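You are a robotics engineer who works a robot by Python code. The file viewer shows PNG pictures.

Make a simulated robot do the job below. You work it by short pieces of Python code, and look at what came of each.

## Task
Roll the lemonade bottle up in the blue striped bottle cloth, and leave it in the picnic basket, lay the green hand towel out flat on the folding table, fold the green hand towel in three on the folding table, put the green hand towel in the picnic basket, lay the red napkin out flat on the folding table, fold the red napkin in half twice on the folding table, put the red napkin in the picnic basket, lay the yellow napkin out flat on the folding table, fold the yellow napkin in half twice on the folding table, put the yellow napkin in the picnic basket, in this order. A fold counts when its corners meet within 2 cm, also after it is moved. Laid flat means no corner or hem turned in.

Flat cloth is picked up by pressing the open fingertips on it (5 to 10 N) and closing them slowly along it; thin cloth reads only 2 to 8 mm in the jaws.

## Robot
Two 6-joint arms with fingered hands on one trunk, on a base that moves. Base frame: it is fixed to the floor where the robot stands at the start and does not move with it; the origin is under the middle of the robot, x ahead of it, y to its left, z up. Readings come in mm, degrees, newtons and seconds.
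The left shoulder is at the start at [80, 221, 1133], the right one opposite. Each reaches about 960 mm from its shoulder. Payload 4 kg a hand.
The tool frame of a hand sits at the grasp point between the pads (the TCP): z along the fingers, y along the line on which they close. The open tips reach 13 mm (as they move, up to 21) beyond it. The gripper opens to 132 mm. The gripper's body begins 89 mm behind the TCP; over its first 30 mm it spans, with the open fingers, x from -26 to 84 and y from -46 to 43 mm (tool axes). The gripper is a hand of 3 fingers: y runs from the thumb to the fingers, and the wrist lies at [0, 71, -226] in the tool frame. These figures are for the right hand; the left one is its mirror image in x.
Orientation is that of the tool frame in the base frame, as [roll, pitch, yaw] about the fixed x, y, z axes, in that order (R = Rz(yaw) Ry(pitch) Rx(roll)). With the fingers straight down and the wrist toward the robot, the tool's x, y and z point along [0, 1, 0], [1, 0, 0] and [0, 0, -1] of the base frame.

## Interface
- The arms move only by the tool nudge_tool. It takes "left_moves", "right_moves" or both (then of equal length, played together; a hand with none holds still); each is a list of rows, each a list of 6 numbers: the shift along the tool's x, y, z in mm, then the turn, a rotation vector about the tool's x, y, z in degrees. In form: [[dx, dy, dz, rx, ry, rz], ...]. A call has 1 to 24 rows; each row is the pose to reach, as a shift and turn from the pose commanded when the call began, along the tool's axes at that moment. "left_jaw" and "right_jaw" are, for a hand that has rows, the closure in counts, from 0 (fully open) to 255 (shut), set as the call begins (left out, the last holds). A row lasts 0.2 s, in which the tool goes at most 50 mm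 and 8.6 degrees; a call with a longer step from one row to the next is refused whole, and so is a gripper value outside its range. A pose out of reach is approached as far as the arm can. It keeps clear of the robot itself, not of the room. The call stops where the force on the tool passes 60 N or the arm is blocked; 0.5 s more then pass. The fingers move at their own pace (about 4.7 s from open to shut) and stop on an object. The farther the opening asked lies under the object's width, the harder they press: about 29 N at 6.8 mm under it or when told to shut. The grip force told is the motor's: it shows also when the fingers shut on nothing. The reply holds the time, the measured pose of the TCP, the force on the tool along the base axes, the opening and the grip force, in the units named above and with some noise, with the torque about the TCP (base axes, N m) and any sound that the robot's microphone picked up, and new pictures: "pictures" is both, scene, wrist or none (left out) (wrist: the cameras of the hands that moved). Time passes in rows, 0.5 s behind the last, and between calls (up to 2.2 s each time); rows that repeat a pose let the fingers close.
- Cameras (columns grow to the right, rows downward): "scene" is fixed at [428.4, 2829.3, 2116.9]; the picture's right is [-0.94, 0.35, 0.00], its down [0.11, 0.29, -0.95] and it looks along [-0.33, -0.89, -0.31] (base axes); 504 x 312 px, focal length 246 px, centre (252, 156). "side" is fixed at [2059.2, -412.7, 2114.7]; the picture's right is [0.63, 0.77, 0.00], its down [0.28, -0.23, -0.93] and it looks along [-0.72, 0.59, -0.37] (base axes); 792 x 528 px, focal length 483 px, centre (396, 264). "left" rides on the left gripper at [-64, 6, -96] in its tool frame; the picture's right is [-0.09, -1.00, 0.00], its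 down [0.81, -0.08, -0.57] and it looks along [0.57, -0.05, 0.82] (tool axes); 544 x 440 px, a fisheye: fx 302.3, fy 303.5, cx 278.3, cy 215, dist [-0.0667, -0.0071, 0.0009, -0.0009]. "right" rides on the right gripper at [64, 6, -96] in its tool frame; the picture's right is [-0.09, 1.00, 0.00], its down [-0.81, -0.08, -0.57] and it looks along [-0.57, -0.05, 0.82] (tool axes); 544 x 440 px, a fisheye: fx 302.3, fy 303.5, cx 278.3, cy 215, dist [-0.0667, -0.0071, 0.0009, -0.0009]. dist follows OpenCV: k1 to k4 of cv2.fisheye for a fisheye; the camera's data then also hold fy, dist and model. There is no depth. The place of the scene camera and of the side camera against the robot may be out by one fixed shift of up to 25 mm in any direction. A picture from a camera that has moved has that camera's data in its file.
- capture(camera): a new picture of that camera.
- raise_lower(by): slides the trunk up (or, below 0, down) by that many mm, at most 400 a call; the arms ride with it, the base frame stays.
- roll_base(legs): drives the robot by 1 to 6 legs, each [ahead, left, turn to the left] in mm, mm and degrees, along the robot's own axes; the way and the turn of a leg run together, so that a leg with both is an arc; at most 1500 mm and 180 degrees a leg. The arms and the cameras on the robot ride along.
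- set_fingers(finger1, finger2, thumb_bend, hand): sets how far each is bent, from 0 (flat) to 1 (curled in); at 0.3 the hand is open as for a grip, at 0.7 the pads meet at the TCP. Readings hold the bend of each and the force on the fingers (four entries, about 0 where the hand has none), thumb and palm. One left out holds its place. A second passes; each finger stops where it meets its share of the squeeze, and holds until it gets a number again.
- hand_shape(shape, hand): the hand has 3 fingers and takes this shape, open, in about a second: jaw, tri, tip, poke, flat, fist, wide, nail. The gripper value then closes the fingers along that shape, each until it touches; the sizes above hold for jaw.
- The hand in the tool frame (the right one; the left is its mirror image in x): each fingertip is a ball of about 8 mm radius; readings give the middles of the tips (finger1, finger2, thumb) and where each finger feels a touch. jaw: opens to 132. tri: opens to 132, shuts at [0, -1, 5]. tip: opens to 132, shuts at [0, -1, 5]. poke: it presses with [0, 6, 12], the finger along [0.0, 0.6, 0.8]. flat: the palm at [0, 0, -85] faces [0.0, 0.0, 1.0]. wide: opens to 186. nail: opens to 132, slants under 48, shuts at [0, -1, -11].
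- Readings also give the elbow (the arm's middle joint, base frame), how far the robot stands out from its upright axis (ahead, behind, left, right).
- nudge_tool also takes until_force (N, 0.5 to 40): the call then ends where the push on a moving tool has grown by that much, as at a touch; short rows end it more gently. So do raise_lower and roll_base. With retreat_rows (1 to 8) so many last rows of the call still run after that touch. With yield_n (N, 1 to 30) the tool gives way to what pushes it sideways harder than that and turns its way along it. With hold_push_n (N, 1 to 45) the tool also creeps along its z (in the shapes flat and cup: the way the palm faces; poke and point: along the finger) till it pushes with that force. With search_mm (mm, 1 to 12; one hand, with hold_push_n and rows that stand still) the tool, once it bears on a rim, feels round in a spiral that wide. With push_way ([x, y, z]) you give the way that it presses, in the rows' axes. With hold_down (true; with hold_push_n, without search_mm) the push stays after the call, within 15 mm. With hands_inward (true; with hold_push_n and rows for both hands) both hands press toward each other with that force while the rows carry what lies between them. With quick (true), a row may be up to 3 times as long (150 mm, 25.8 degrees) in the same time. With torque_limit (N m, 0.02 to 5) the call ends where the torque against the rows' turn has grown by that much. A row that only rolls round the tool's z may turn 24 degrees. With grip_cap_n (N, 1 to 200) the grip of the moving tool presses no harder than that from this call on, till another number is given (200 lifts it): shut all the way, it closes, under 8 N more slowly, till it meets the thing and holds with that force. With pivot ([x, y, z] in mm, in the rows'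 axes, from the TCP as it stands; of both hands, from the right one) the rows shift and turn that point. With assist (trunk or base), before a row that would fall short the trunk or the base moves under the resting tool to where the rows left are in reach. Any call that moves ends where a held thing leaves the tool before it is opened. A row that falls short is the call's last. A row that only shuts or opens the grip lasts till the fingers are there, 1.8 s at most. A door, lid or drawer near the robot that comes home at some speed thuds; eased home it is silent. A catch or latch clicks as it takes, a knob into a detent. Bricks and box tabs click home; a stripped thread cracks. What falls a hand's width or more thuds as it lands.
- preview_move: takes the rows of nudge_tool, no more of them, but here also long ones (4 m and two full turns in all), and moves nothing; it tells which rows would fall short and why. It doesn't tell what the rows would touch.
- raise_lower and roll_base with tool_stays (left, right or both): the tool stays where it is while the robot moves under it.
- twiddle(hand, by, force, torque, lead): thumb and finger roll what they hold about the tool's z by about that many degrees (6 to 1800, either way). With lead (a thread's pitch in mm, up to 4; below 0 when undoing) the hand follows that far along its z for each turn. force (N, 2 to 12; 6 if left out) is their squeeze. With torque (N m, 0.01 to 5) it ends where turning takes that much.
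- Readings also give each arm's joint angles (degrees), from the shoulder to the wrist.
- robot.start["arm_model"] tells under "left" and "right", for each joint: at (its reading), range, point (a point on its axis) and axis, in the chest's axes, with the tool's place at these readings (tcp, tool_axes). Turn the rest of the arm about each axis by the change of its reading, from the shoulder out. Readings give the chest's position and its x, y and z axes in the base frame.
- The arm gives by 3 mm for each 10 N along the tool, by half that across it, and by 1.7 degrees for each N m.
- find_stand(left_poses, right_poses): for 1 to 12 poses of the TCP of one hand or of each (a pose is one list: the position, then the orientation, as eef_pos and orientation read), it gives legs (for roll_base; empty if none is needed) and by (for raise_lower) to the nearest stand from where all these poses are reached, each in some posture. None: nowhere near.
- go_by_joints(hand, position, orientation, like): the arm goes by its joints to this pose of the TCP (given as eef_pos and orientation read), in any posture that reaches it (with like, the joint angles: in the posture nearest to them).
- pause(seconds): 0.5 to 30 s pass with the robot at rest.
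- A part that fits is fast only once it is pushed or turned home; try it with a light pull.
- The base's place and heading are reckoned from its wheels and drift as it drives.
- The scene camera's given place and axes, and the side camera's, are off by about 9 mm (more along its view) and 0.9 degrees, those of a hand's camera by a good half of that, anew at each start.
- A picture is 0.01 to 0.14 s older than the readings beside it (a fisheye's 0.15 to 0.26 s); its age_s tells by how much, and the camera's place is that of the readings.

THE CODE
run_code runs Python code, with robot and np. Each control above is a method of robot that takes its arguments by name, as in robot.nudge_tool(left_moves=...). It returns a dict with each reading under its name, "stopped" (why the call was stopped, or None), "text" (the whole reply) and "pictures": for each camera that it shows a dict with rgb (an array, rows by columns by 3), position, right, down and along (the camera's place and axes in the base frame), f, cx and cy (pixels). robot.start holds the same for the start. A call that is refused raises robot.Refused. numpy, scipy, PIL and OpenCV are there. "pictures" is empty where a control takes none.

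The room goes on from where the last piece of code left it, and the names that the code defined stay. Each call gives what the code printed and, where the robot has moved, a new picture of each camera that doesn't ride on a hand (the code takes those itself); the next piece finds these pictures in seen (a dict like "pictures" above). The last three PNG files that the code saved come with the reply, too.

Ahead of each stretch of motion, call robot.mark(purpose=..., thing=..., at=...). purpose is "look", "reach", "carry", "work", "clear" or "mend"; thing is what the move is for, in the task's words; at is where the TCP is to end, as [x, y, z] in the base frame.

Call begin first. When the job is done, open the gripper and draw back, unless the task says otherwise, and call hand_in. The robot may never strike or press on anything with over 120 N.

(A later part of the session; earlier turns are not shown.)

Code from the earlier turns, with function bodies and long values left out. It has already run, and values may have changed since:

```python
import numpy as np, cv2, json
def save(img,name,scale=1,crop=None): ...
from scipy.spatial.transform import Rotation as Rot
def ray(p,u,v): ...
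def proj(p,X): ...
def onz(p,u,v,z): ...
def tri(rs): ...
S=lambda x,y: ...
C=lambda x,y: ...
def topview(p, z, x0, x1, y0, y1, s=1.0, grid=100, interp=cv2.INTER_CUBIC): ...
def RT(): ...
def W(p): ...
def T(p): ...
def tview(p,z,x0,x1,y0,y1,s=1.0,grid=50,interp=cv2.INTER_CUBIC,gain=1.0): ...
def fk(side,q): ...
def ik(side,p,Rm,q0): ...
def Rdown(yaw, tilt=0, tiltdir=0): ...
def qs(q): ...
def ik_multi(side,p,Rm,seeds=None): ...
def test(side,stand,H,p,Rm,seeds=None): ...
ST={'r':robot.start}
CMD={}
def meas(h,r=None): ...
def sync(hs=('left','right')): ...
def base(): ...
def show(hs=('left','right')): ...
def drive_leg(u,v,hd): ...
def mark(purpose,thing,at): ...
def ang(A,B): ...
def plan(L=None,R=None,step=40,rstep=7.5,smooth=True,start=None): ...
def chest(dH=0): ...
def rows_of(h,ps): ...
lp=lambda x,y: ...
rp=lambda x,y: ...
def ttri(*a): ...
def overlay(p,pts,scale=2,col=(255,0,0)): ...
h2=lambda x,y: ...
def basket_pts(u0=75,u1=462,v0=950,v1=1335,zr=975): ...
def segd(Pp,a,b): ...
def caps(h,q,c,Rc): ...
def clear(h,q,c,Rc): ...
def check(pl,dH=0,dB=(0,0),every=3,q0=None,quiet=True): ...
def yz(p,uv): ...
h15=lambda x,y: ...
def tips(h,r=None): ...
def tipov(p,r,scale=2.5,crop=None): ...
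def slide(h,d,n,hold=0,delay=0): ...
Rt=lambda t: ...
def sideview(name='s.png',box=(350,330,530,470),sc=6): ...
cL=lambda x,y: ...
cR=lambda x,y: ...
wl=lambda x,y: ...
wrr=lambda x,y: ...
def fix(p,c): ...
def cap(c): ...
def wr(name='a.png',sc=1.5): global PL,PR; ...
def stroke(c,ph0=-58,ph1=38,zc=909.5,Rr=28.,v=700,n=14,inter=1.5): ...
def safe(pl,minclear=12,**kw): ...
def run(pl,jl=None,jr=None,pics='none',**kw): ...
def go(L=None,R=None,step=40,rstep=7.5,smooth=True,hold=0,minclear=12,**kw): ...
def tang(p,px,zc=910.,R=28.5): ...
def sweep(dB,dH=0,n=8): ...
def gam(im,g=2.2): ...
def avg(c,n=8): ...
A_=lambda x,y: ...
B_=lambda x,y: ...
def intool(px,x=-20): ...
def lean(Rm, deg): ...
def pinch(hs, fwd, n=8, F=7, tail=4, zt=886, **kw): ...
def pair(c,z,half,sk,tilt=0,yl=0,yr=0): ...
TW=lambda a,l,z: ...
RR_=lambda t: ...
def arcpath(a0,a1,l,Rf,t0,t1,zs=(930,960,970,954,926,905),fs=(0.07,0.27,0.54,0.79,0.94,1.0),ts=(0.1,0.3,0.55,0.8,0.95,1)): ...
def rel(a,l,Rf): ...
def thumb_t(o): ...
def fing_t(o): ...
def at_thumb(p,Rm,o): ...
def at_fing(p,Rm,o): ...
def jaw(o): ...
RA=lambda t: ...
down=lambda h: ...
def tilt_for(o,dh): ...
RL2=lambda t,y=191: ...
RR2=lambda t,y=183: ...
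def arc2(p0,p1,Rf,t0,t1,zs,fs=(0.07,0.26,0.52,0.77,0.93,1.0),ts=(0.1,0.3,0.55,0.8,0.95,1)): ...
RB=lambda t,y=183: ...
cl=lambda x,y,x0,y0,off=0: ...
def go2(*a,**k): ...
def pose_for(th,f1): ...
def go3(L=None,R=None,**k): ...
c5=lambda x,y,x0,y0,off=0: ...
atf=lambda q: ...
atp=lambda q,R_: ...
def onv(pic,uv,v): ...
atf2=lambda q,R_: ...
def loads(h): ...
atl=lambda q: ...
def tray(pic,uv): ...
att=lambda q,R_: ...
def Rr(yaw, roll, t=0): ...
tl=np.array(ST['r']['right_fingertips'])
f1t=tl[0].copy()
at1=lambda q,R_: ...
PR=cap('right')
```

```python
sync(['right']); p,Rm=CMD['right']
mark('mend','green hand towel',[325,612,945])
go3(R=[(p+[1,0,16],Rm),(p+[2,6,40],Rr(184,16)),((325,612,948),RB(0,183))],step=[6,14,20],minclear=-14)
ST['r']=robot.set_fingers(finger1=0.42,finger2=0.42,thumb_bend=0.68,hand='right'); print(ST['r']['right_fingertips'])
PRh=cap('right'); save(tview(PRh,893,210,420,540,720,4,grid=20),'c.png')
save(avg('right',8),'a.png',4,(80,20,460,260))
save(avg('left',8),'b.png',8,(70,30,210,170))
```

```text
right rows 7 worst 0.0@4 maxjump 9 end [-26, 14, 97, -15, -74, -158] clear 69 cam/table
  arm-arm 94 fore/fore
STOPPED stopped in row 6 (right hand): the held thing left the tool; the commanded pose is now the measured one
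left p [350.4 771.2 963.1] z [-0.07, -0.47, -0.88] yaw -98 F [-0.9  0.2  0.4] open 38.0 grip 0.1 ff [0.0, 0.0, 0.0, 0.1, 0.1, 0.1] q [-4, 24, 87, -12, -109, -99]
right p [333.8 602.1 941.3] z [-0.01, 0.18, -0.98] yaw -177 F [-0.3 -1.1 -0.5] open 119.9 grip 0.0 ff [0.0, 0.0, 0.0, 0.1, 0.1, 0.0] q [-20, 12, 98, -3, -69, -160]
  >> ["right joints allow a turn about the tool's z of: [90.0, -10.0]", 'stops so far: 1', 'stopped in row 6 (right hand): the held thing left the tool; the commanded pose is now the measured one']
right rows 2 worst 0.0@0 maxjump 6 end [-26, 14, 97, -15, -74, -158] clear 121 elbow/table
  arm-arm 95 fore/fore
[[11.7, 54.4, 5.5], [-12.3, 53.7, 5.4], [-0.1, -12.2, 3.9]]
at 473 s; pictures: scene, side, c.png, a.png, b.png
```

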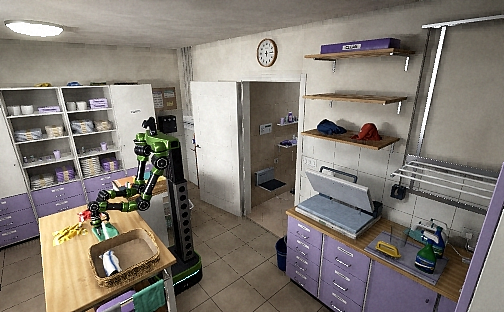

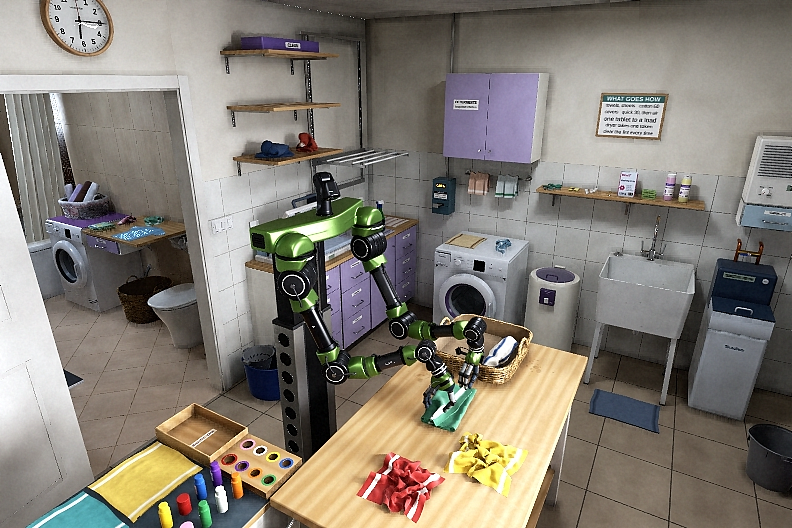

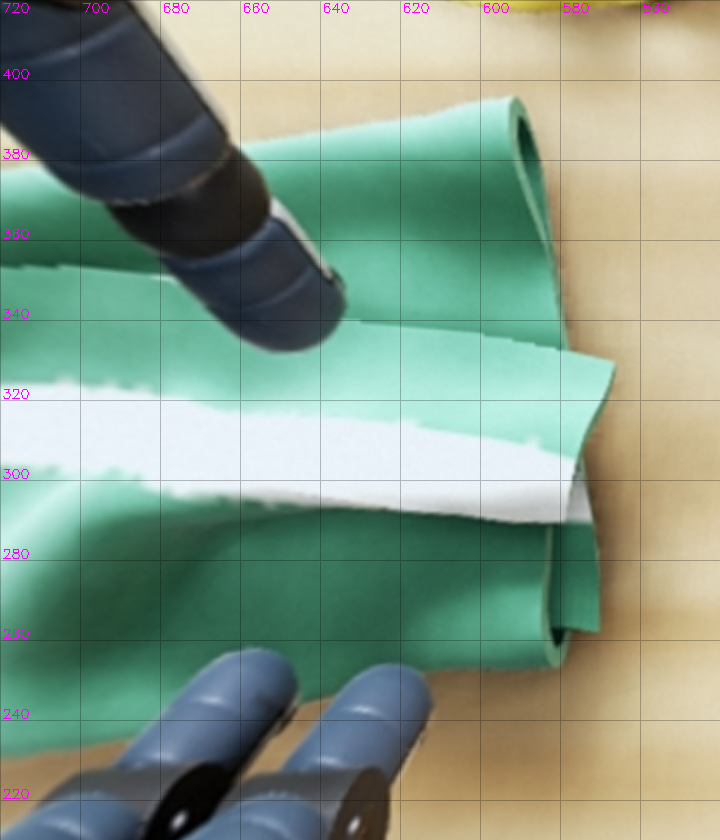

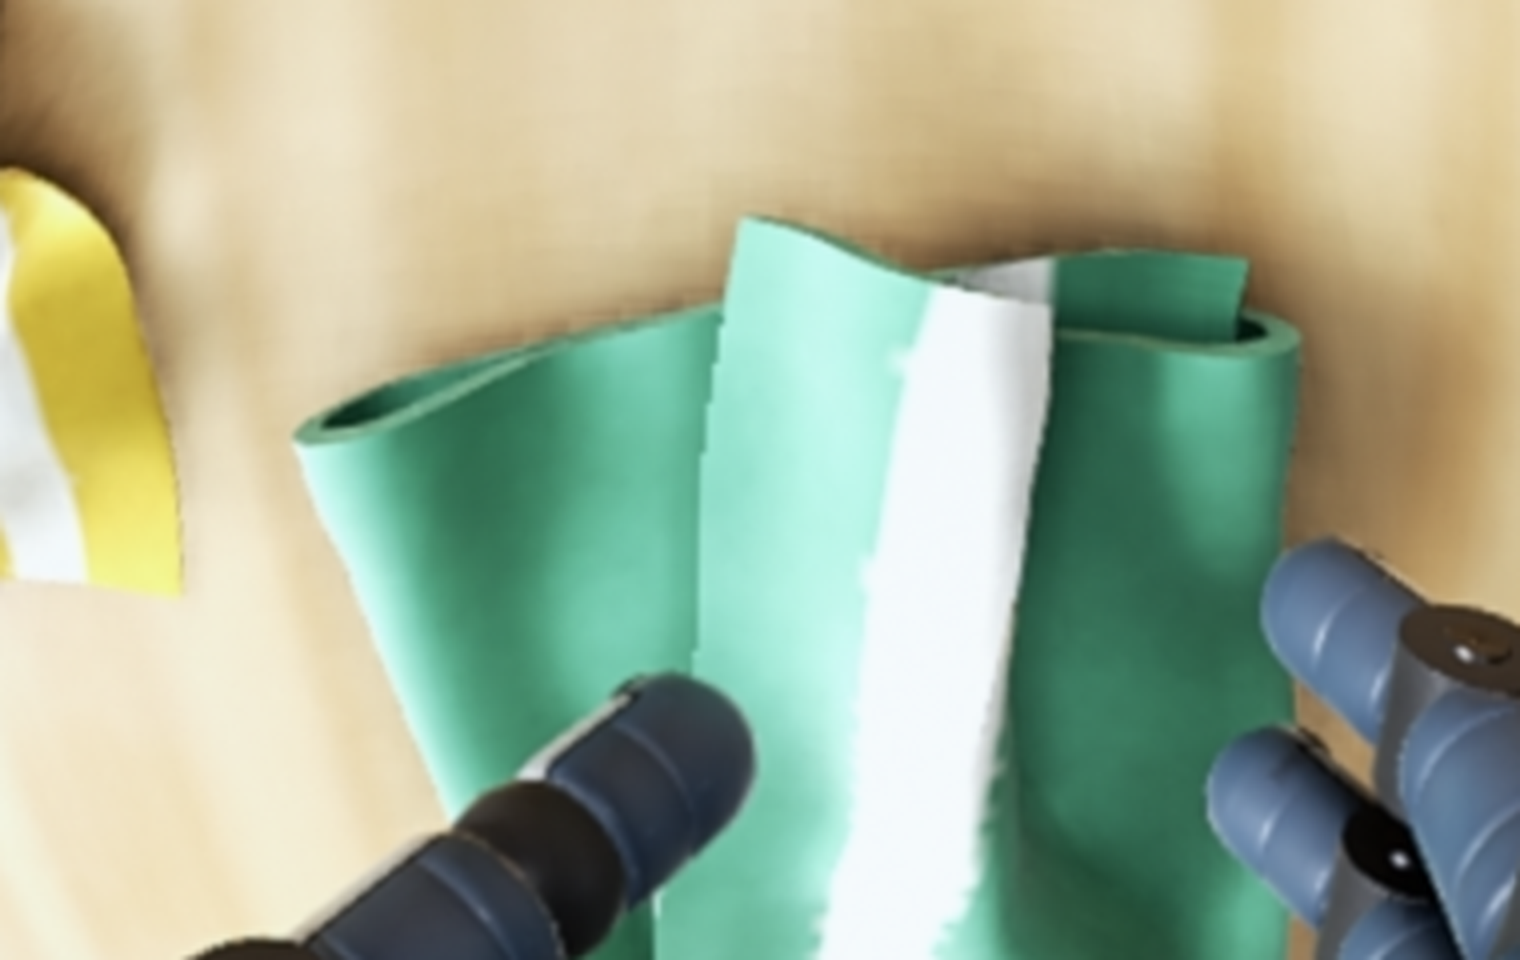

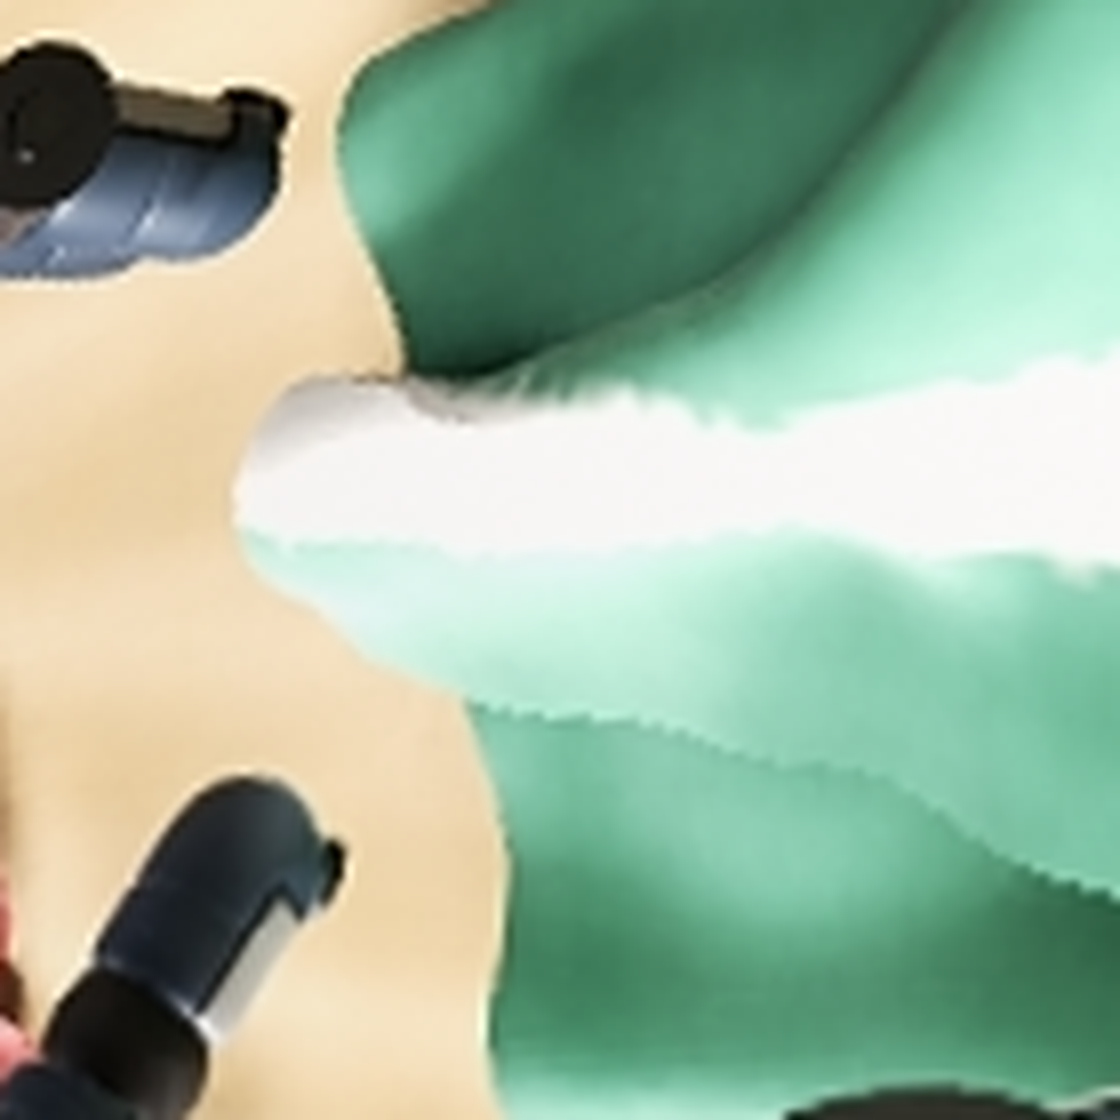

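```python
PL=cap('left')
print(ttri((PRh,(265.5,74)),(PL,(70+365/8,30+660/8))))
print(ttri((PRh,(80+935/4,20+290/4)),(PL,(70+240/8,30+530/8))))
for n,uv in dict(low1=(80+720/4,20+305/4),low2=(80+600/4,20+330/4),low3=(80+930/4,20+272/4)).items(): print(n,T(onz(PRh,*uv,887)))
def Rs(yaw,tilt,roll=0): return Rdown(yaw,tilt,yaw)@Rot.from_euler('y',roll,degrees=True).as_matrix()
R_=Rs(90,42,10); print(R_, R_@[12,0,0])
print(test('right',base()[:2],1440,np.array([327,575,905.]),R_))
```

```text
(array([329.3, 565.7, 898.2]), array([0.3, 0.3]))
(array([307.8, 571.9, 917.1]), array([0.5, 0.5]))
low1 [333.1 579.9 887. ]
low2 [349.7 582.3 887. ]
low3 [304.8 575.9 887. ]
[[-1.   0.  -0.2]
 [-0.1  0.7  0.7]
 [ 0.1  0.7 -0.7]] [-11.8  -1.4   1.5]
[-8, 25, 71, 3, -104, -88] e=0 elbow=[  25.  432. 1117.]
at 473 s; pictures: none, as the robot has not moved
```

```python
thR=np.array(ST['r']['right_fingertips'][2]); att=lambda q,R_:(np.array(q,float)-R_@thR,R_)
RSd=Rs(92,40,22)
mark('mend','green hand towel',att((319,566,893),RSd)[0])
go3(R=[((325,575,952),Rdown(135,16,110)),att((320,545,925),Rs(98,36,18)),att((319,546,897),RSd),att((319,552,893),RSd)],step=[22,20,10,6],minclear=-14); show(['right']); print(tips('right'))
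PR=cap('right'); save(avg('right',8),'a.png',3,(60,20,500,340))
save(avg('left',8),'b.png',8,(50,30,190,170))
```

```text
right rows 17 worst 0.0@6 maxjump 6 end [-7, 32, 59, 0, -108, -99] clear 55 hand/table
  arm-arm 98 fore/fore
right p [320.3 558.8 903.5] z [-0.39, 0.58, -0.71] yaw 92 F [-0.5  0.5  0.6] open 52.7 grip 0.1 ff [0.0, 0.1, 0.1, 0.1, 0.0, 0.1] q [-7, 31, 60, -1, -108, -99]
  >> ["right joints allow a turn about the tool's z of: [20.0, -80.0]", 'stops so far: 1']
[[305.9 600.6 937.7]
 [328.  606.6 930.5]
 [319.2 551.8 892.9]]
at 477 s; pictures: scene, side, a.png, b.png
```

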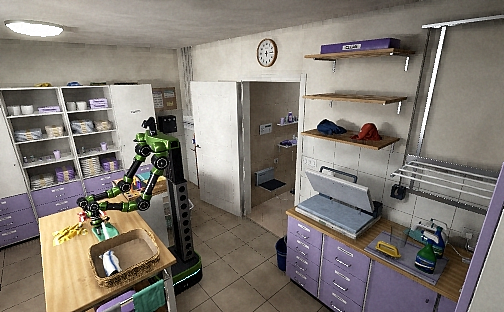

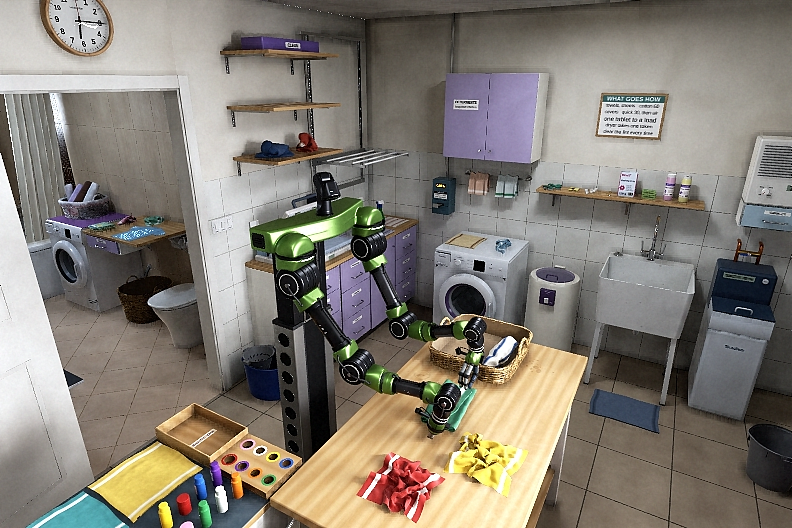

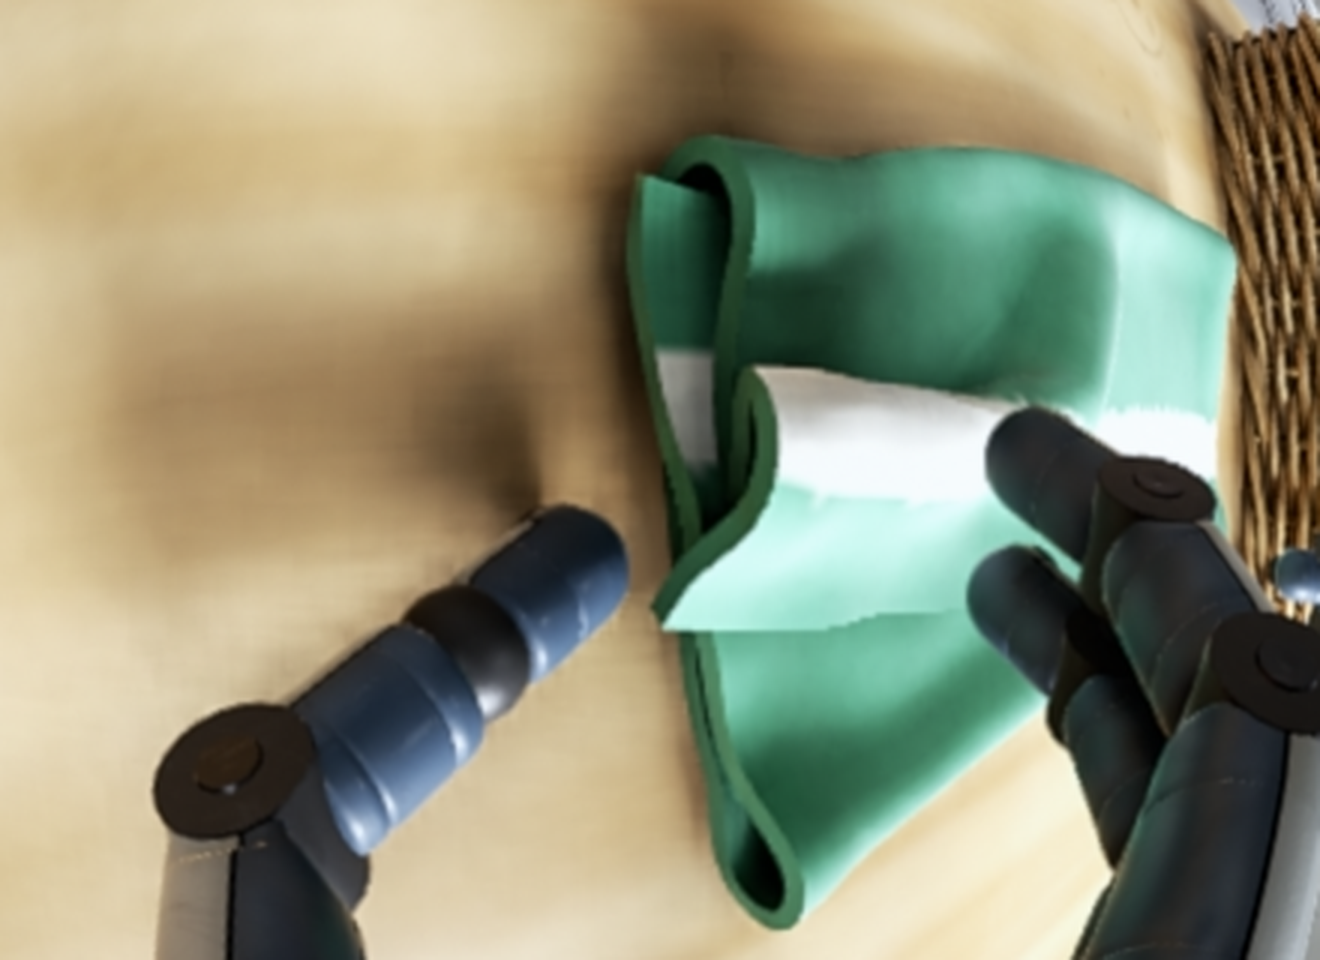

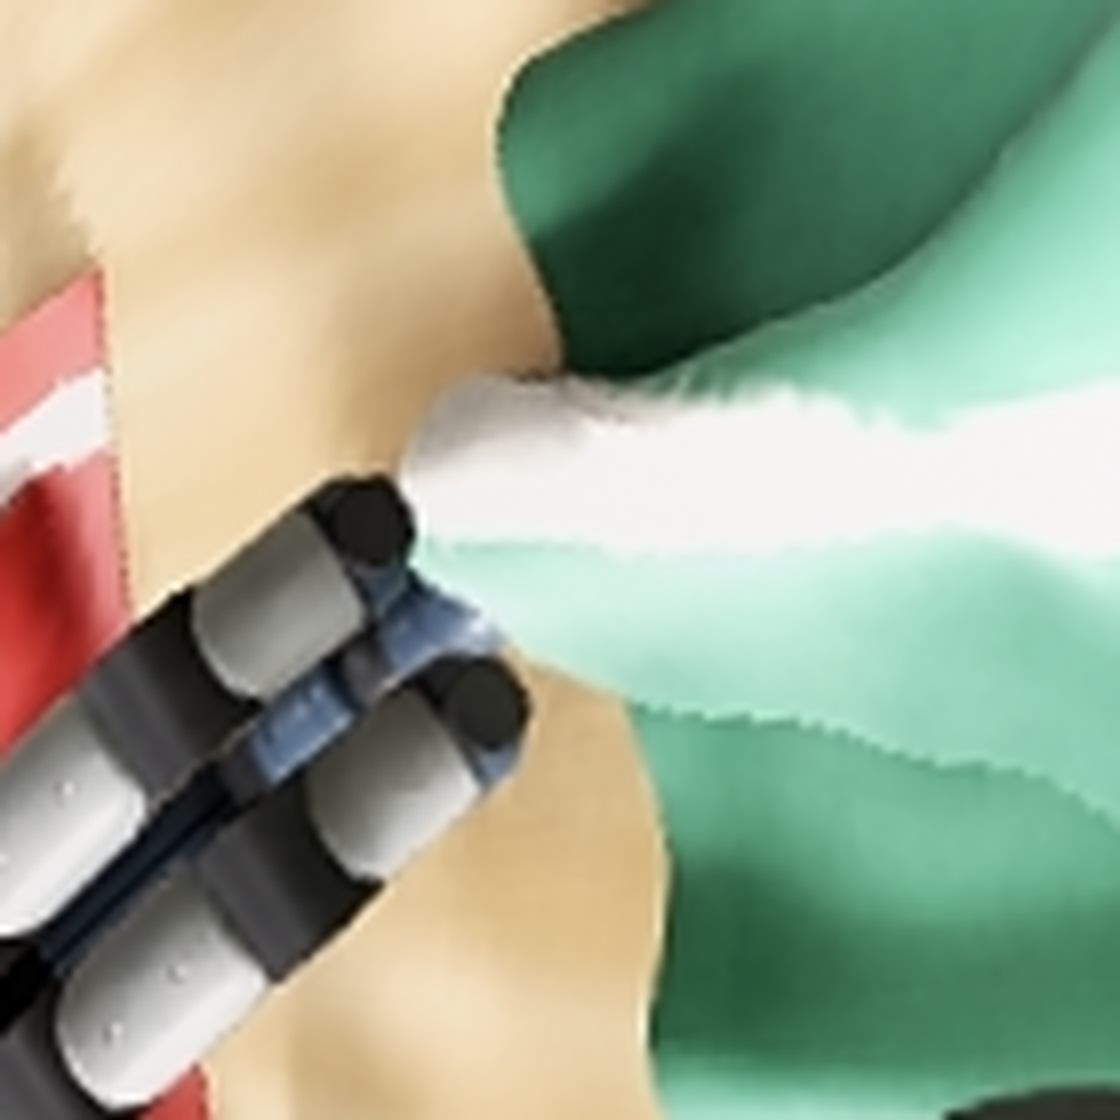

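```python
go3(R=[att((317,558,891.5),RSd),att((317,567,891.8),RSd),att((317.5,572,898),RSd)],step=4,minclear=-14); show(['right']); print(tips('right'))
PR=cap('right'); save(avg('right',8),'a.png',3,(60,20,500,340))
save(avg('left',8),'b.png',8,(50,30,190,170))
```

```text
right rows 6 worst 0.0@2 maxjump 1 end [-9, 32, 60, 0, -109, -97] clear 54 hand/table
  arm-arm 209 fore/fore
right p [318.9 578.6 908.2] z [-0.39, 0.58, -0.71] yaw 92 F [-0.2  0.2 -0.4] open 52.7 grip 0.1 ff [0.0, 0.0, 0.0, 0.1, 0.0, 0.0] q [-9, 32, 61, 0, -109, -97]
  >> ["right joints allow a turn about the tool's z of: [10.0, -80.0]", 'stops so far: 1']
[[304.5 620.4 942.4]
 [326.6 626.3 935.2]
 [317.8 571.5 897.6]]
at 479 s; pictures: scene, side, a.png, b.png
```

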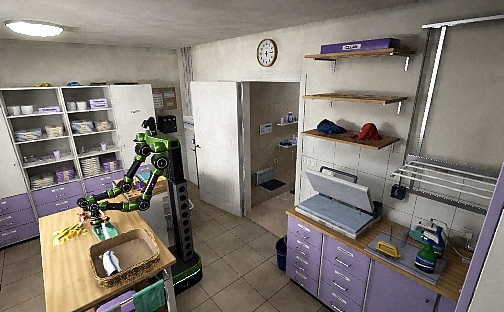

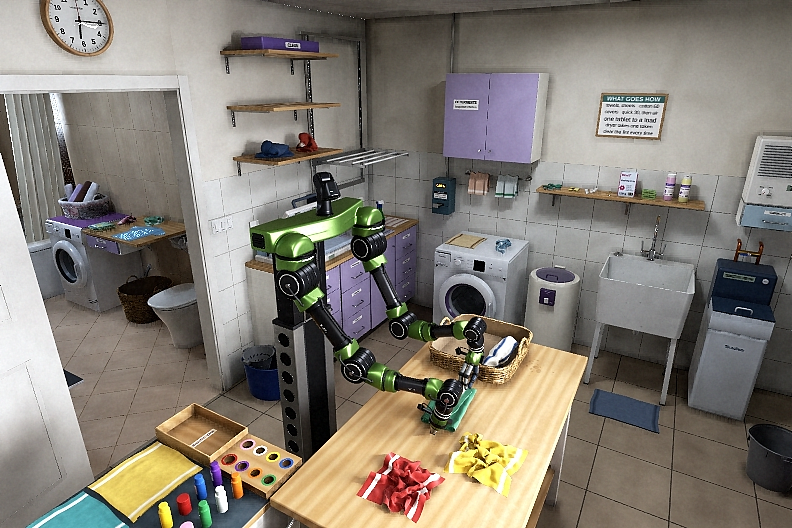

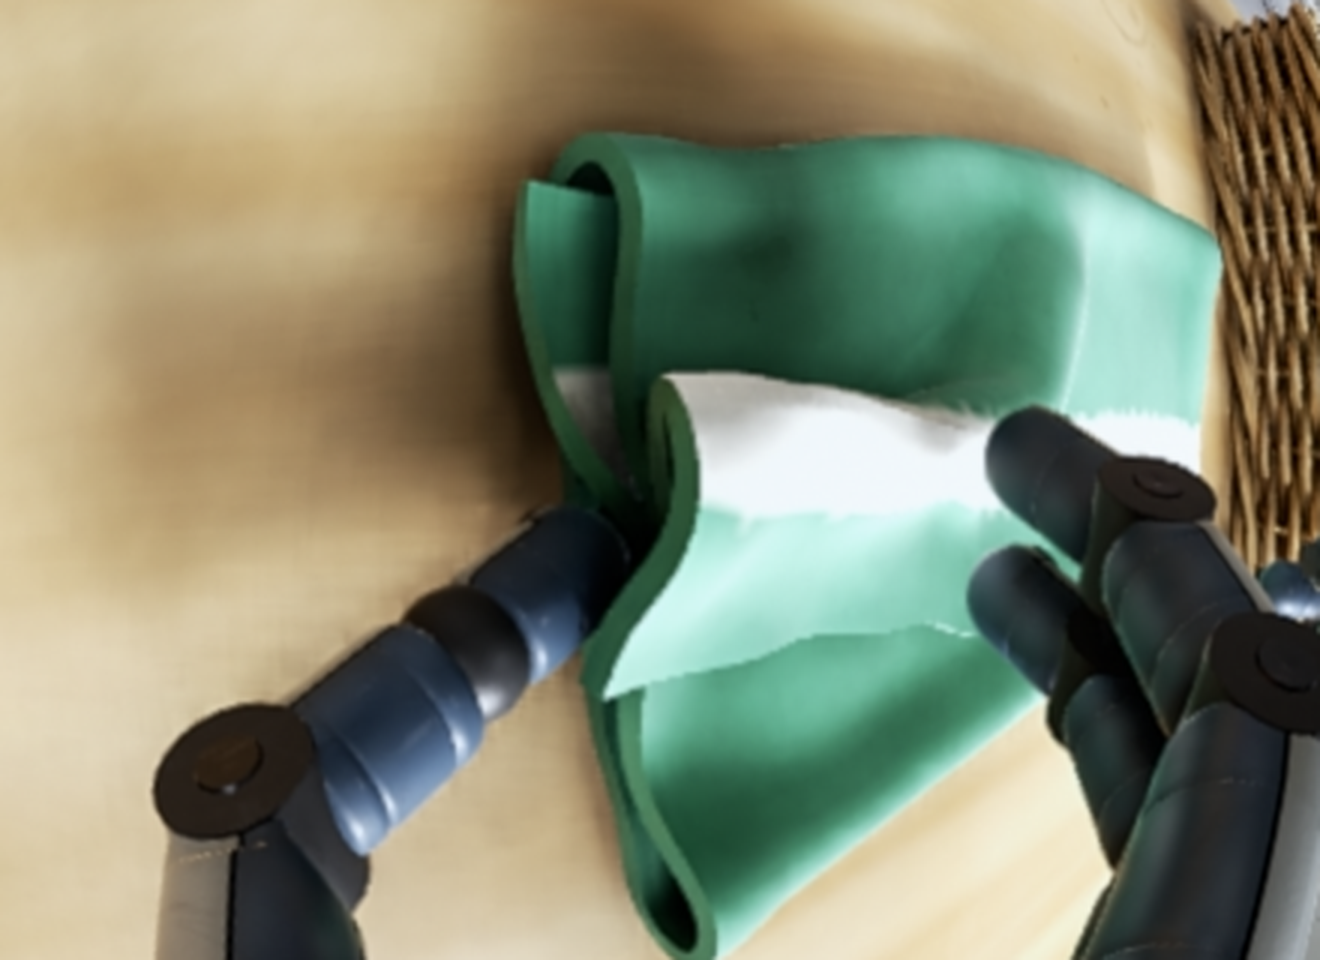

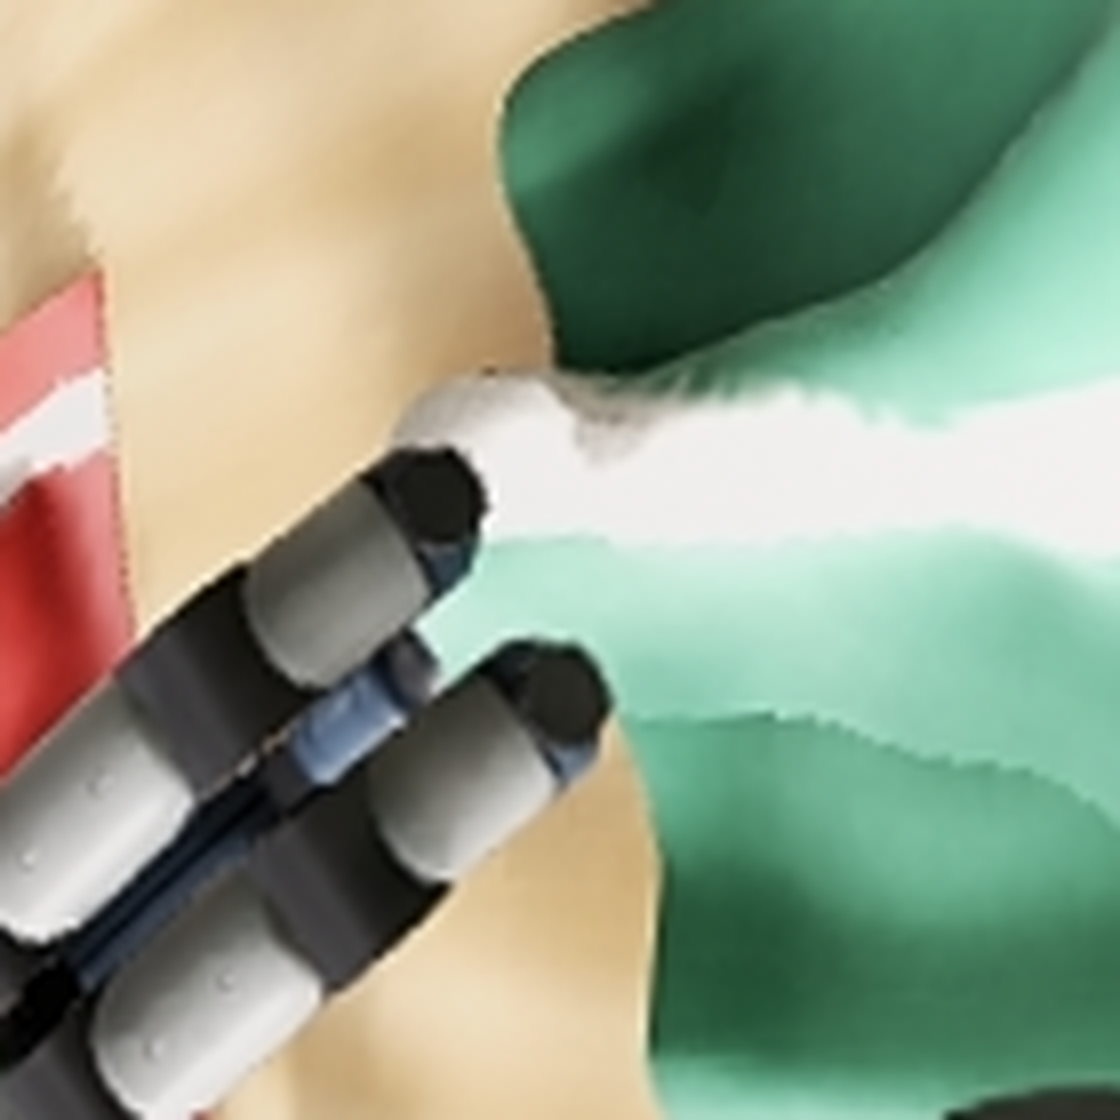

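```python
go3(R=[att((318.5,571.5,901),RSd)],step=4,minclear=-14)
ST['r']=robot.set_fingers(finger1=0.80,finger2=0.80,thumb_bend=0.70,hand='right'); show(['right']); print(tips('right'),ST['r']['right_bend'])
PR=cap('right'); save(avg('right',8),'a.png',3,(60,20,500,340))
save(avg('left',8),'b.png',8,(50,30,190,170))
```

```text
right rows 1 worst 0.0@0 maxjump 1 end [-9, 32, 60, 0, -109, -97] clear 63 hand/table
  arm-arm 209 fore/fore
right p [319.3 578.1 911.5] z [-0.39, 0.58, -0.71] yaw 92 F [-0.2  0.5 -0.1] open 4.2 grip 0.0 ff [0.0, 0.0, 0.1, 0.0, 0.1, 0.1] q [-9, 32, 61, 0, -109, -97]
  >> ['stops so far: 1']
[[309.2 569.3 916.4]
 [332.1 576.7 909.5]
 [317.  571.  898.2]] [0.77, 0.77, 0.69]
at 481 s; pictures: scene, side, a.png, b.png
```

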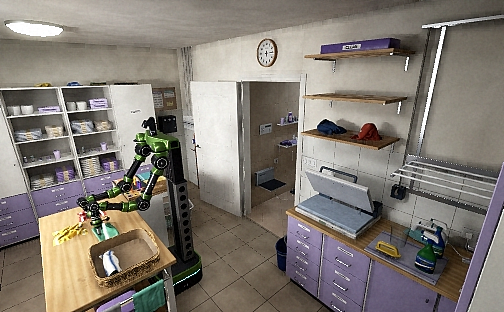

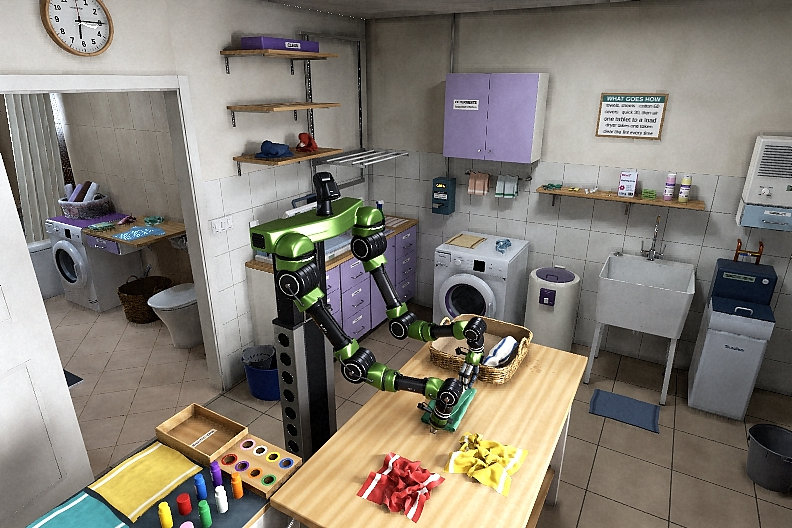

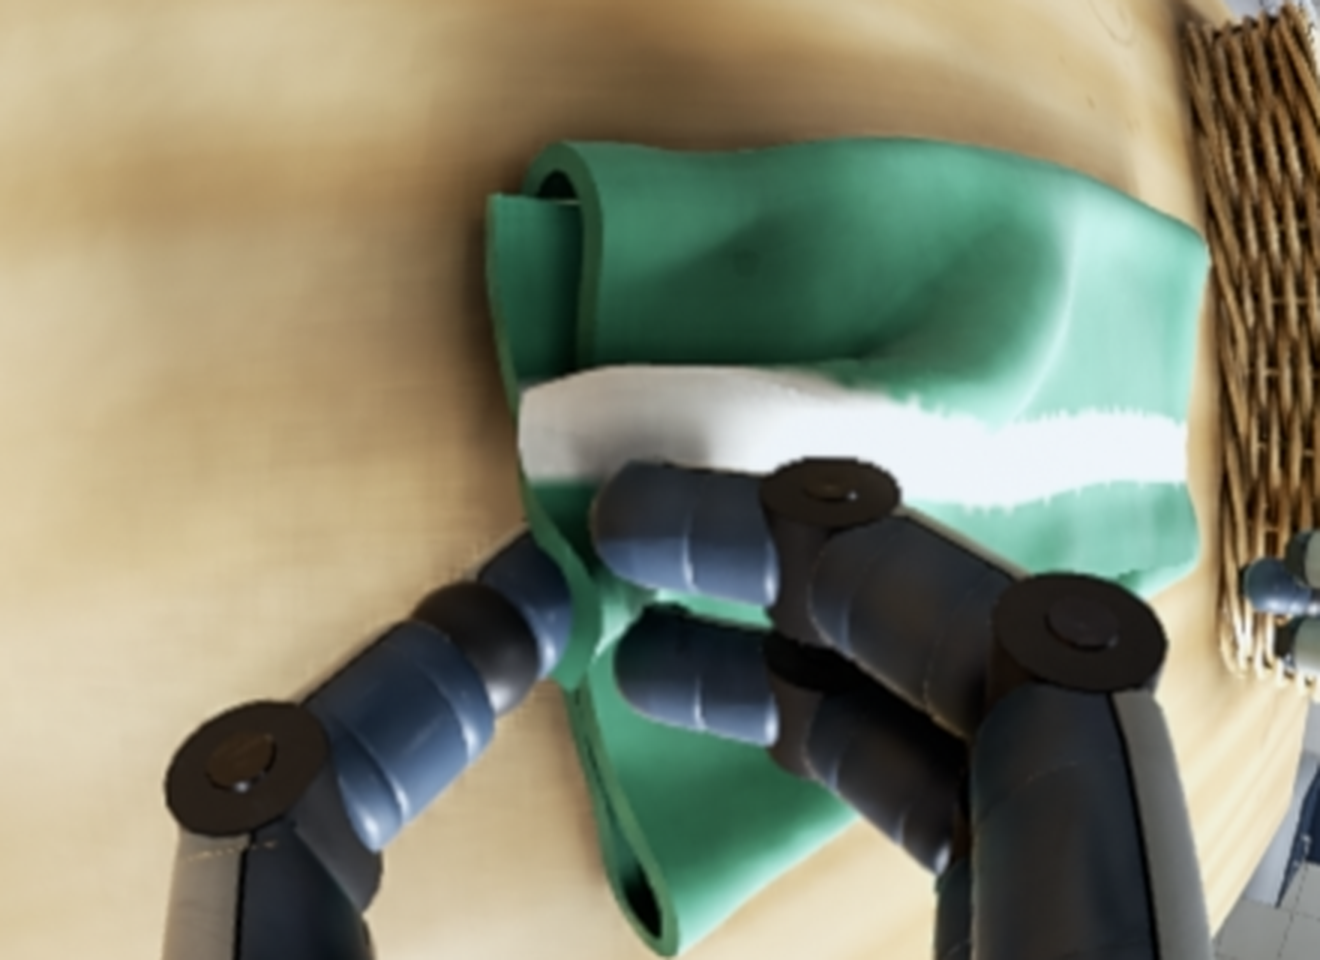

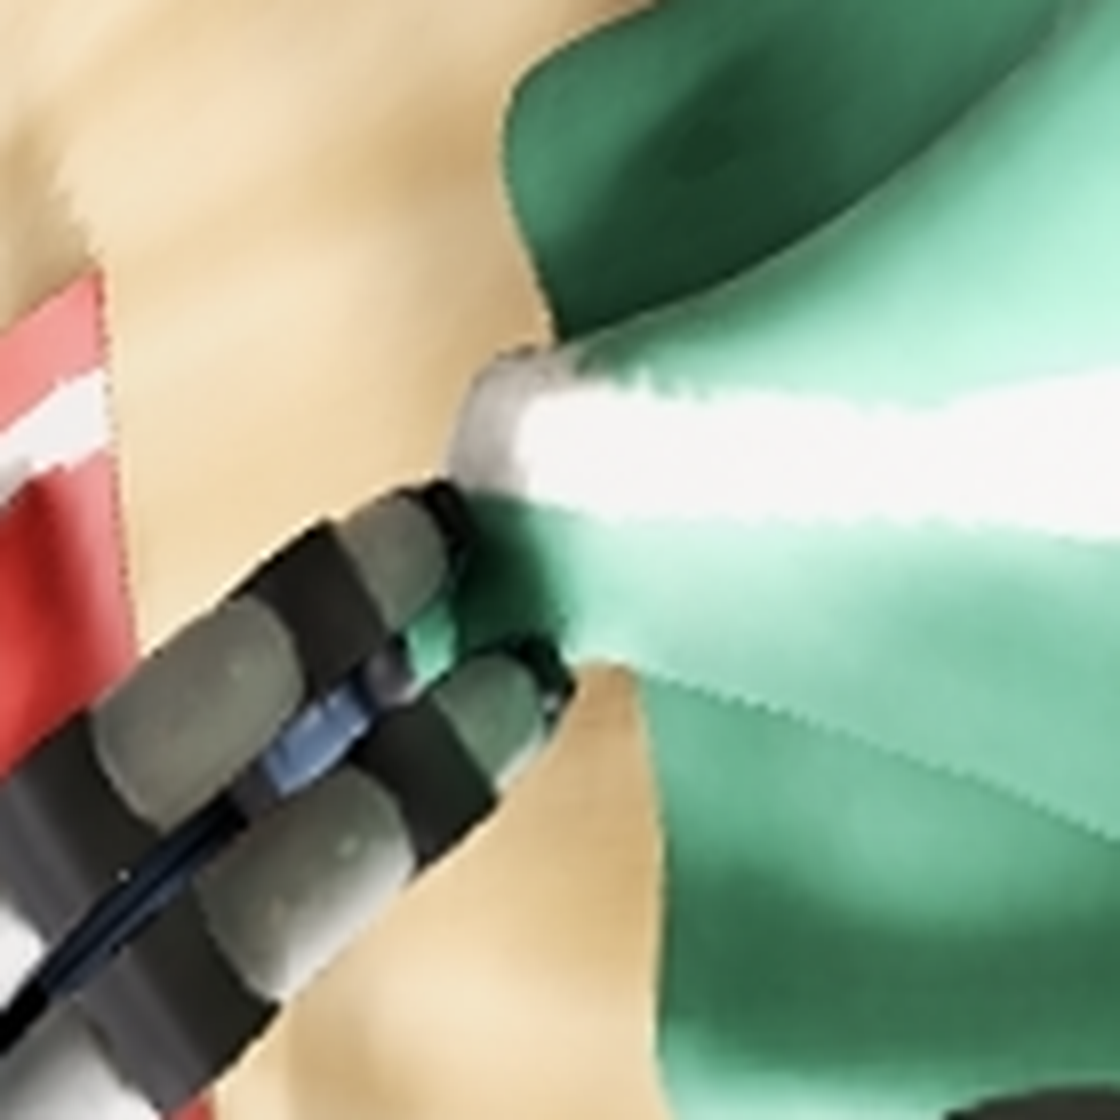

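```python
ST['r']=robot.set_fingers(finger1=0.82,finger2=0.82,thumb_bend=0.79,hand='right'); print(tips('right'),ST['r']['right_bend'],ST['r']['right_opening'])
tl=np.array(ST['r']['right_fingertips']); pc=(tl[:2].mean(0)+tl[2])/2; p,Rm=CMD['right']; P0=p+Rm@pc; print(P0)
atp=lambda q,R_:(np.array(q,float)-R_@pc,R_)
mark('mend','green hand towel',P0+[36,16,14])
go3(R=[atp(P0+[3,-1,10],RSd),atp(P0+[16,5,16],Rs(93,36,14)),atp(P0+[36,16,15],Rs(94,32,6))],step=[5,7,8],minclear=-14); show(['right']); print(tips('right'))
PR=cap('right'); save(avg('right',8),'a.png',3,(60,0,500,340))
save(avg('left',8),'b.png',8,(50,30,210,190))
save(tview(PR,893,210,420,540,720,4,grid=20),'c.png')
```

```text
[[310.3 568.9 916.9]
 [332.9 574.7 911.8]
 [317.5 570.9 899.5]] [0.77, 0.78, 0.69] 3.6
[319.8 571.8 907.1]
right rows 8 worst 0.0@1 maxjump 3 end [-13, 29, 71, -7, -106, -86] clear 68 hand/table
  arm-arm 163 fore/fore
right p [355.9 595.5 926.1] z [-0.14, 0.52, -0.84] yaw 94 F [ 0.2 -0.7 -0.5] open 3.6 grip 0.0 ff [0.0, 0.1, 0.1, 0.0, 0.0, 0.0] q [-13, 29, 72, -7, -106, -86]
  >> ["right joints allow a turn about the tool's z of: [20.0, -90.0]", 'stops so far: 1']
[[346.2 588.6 930.9]
 [368.4 590.6 930. ]
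 [355.7 587.  915. ]]
at 484 s; pictures: scene, side, a.png, b.png, c.png
```

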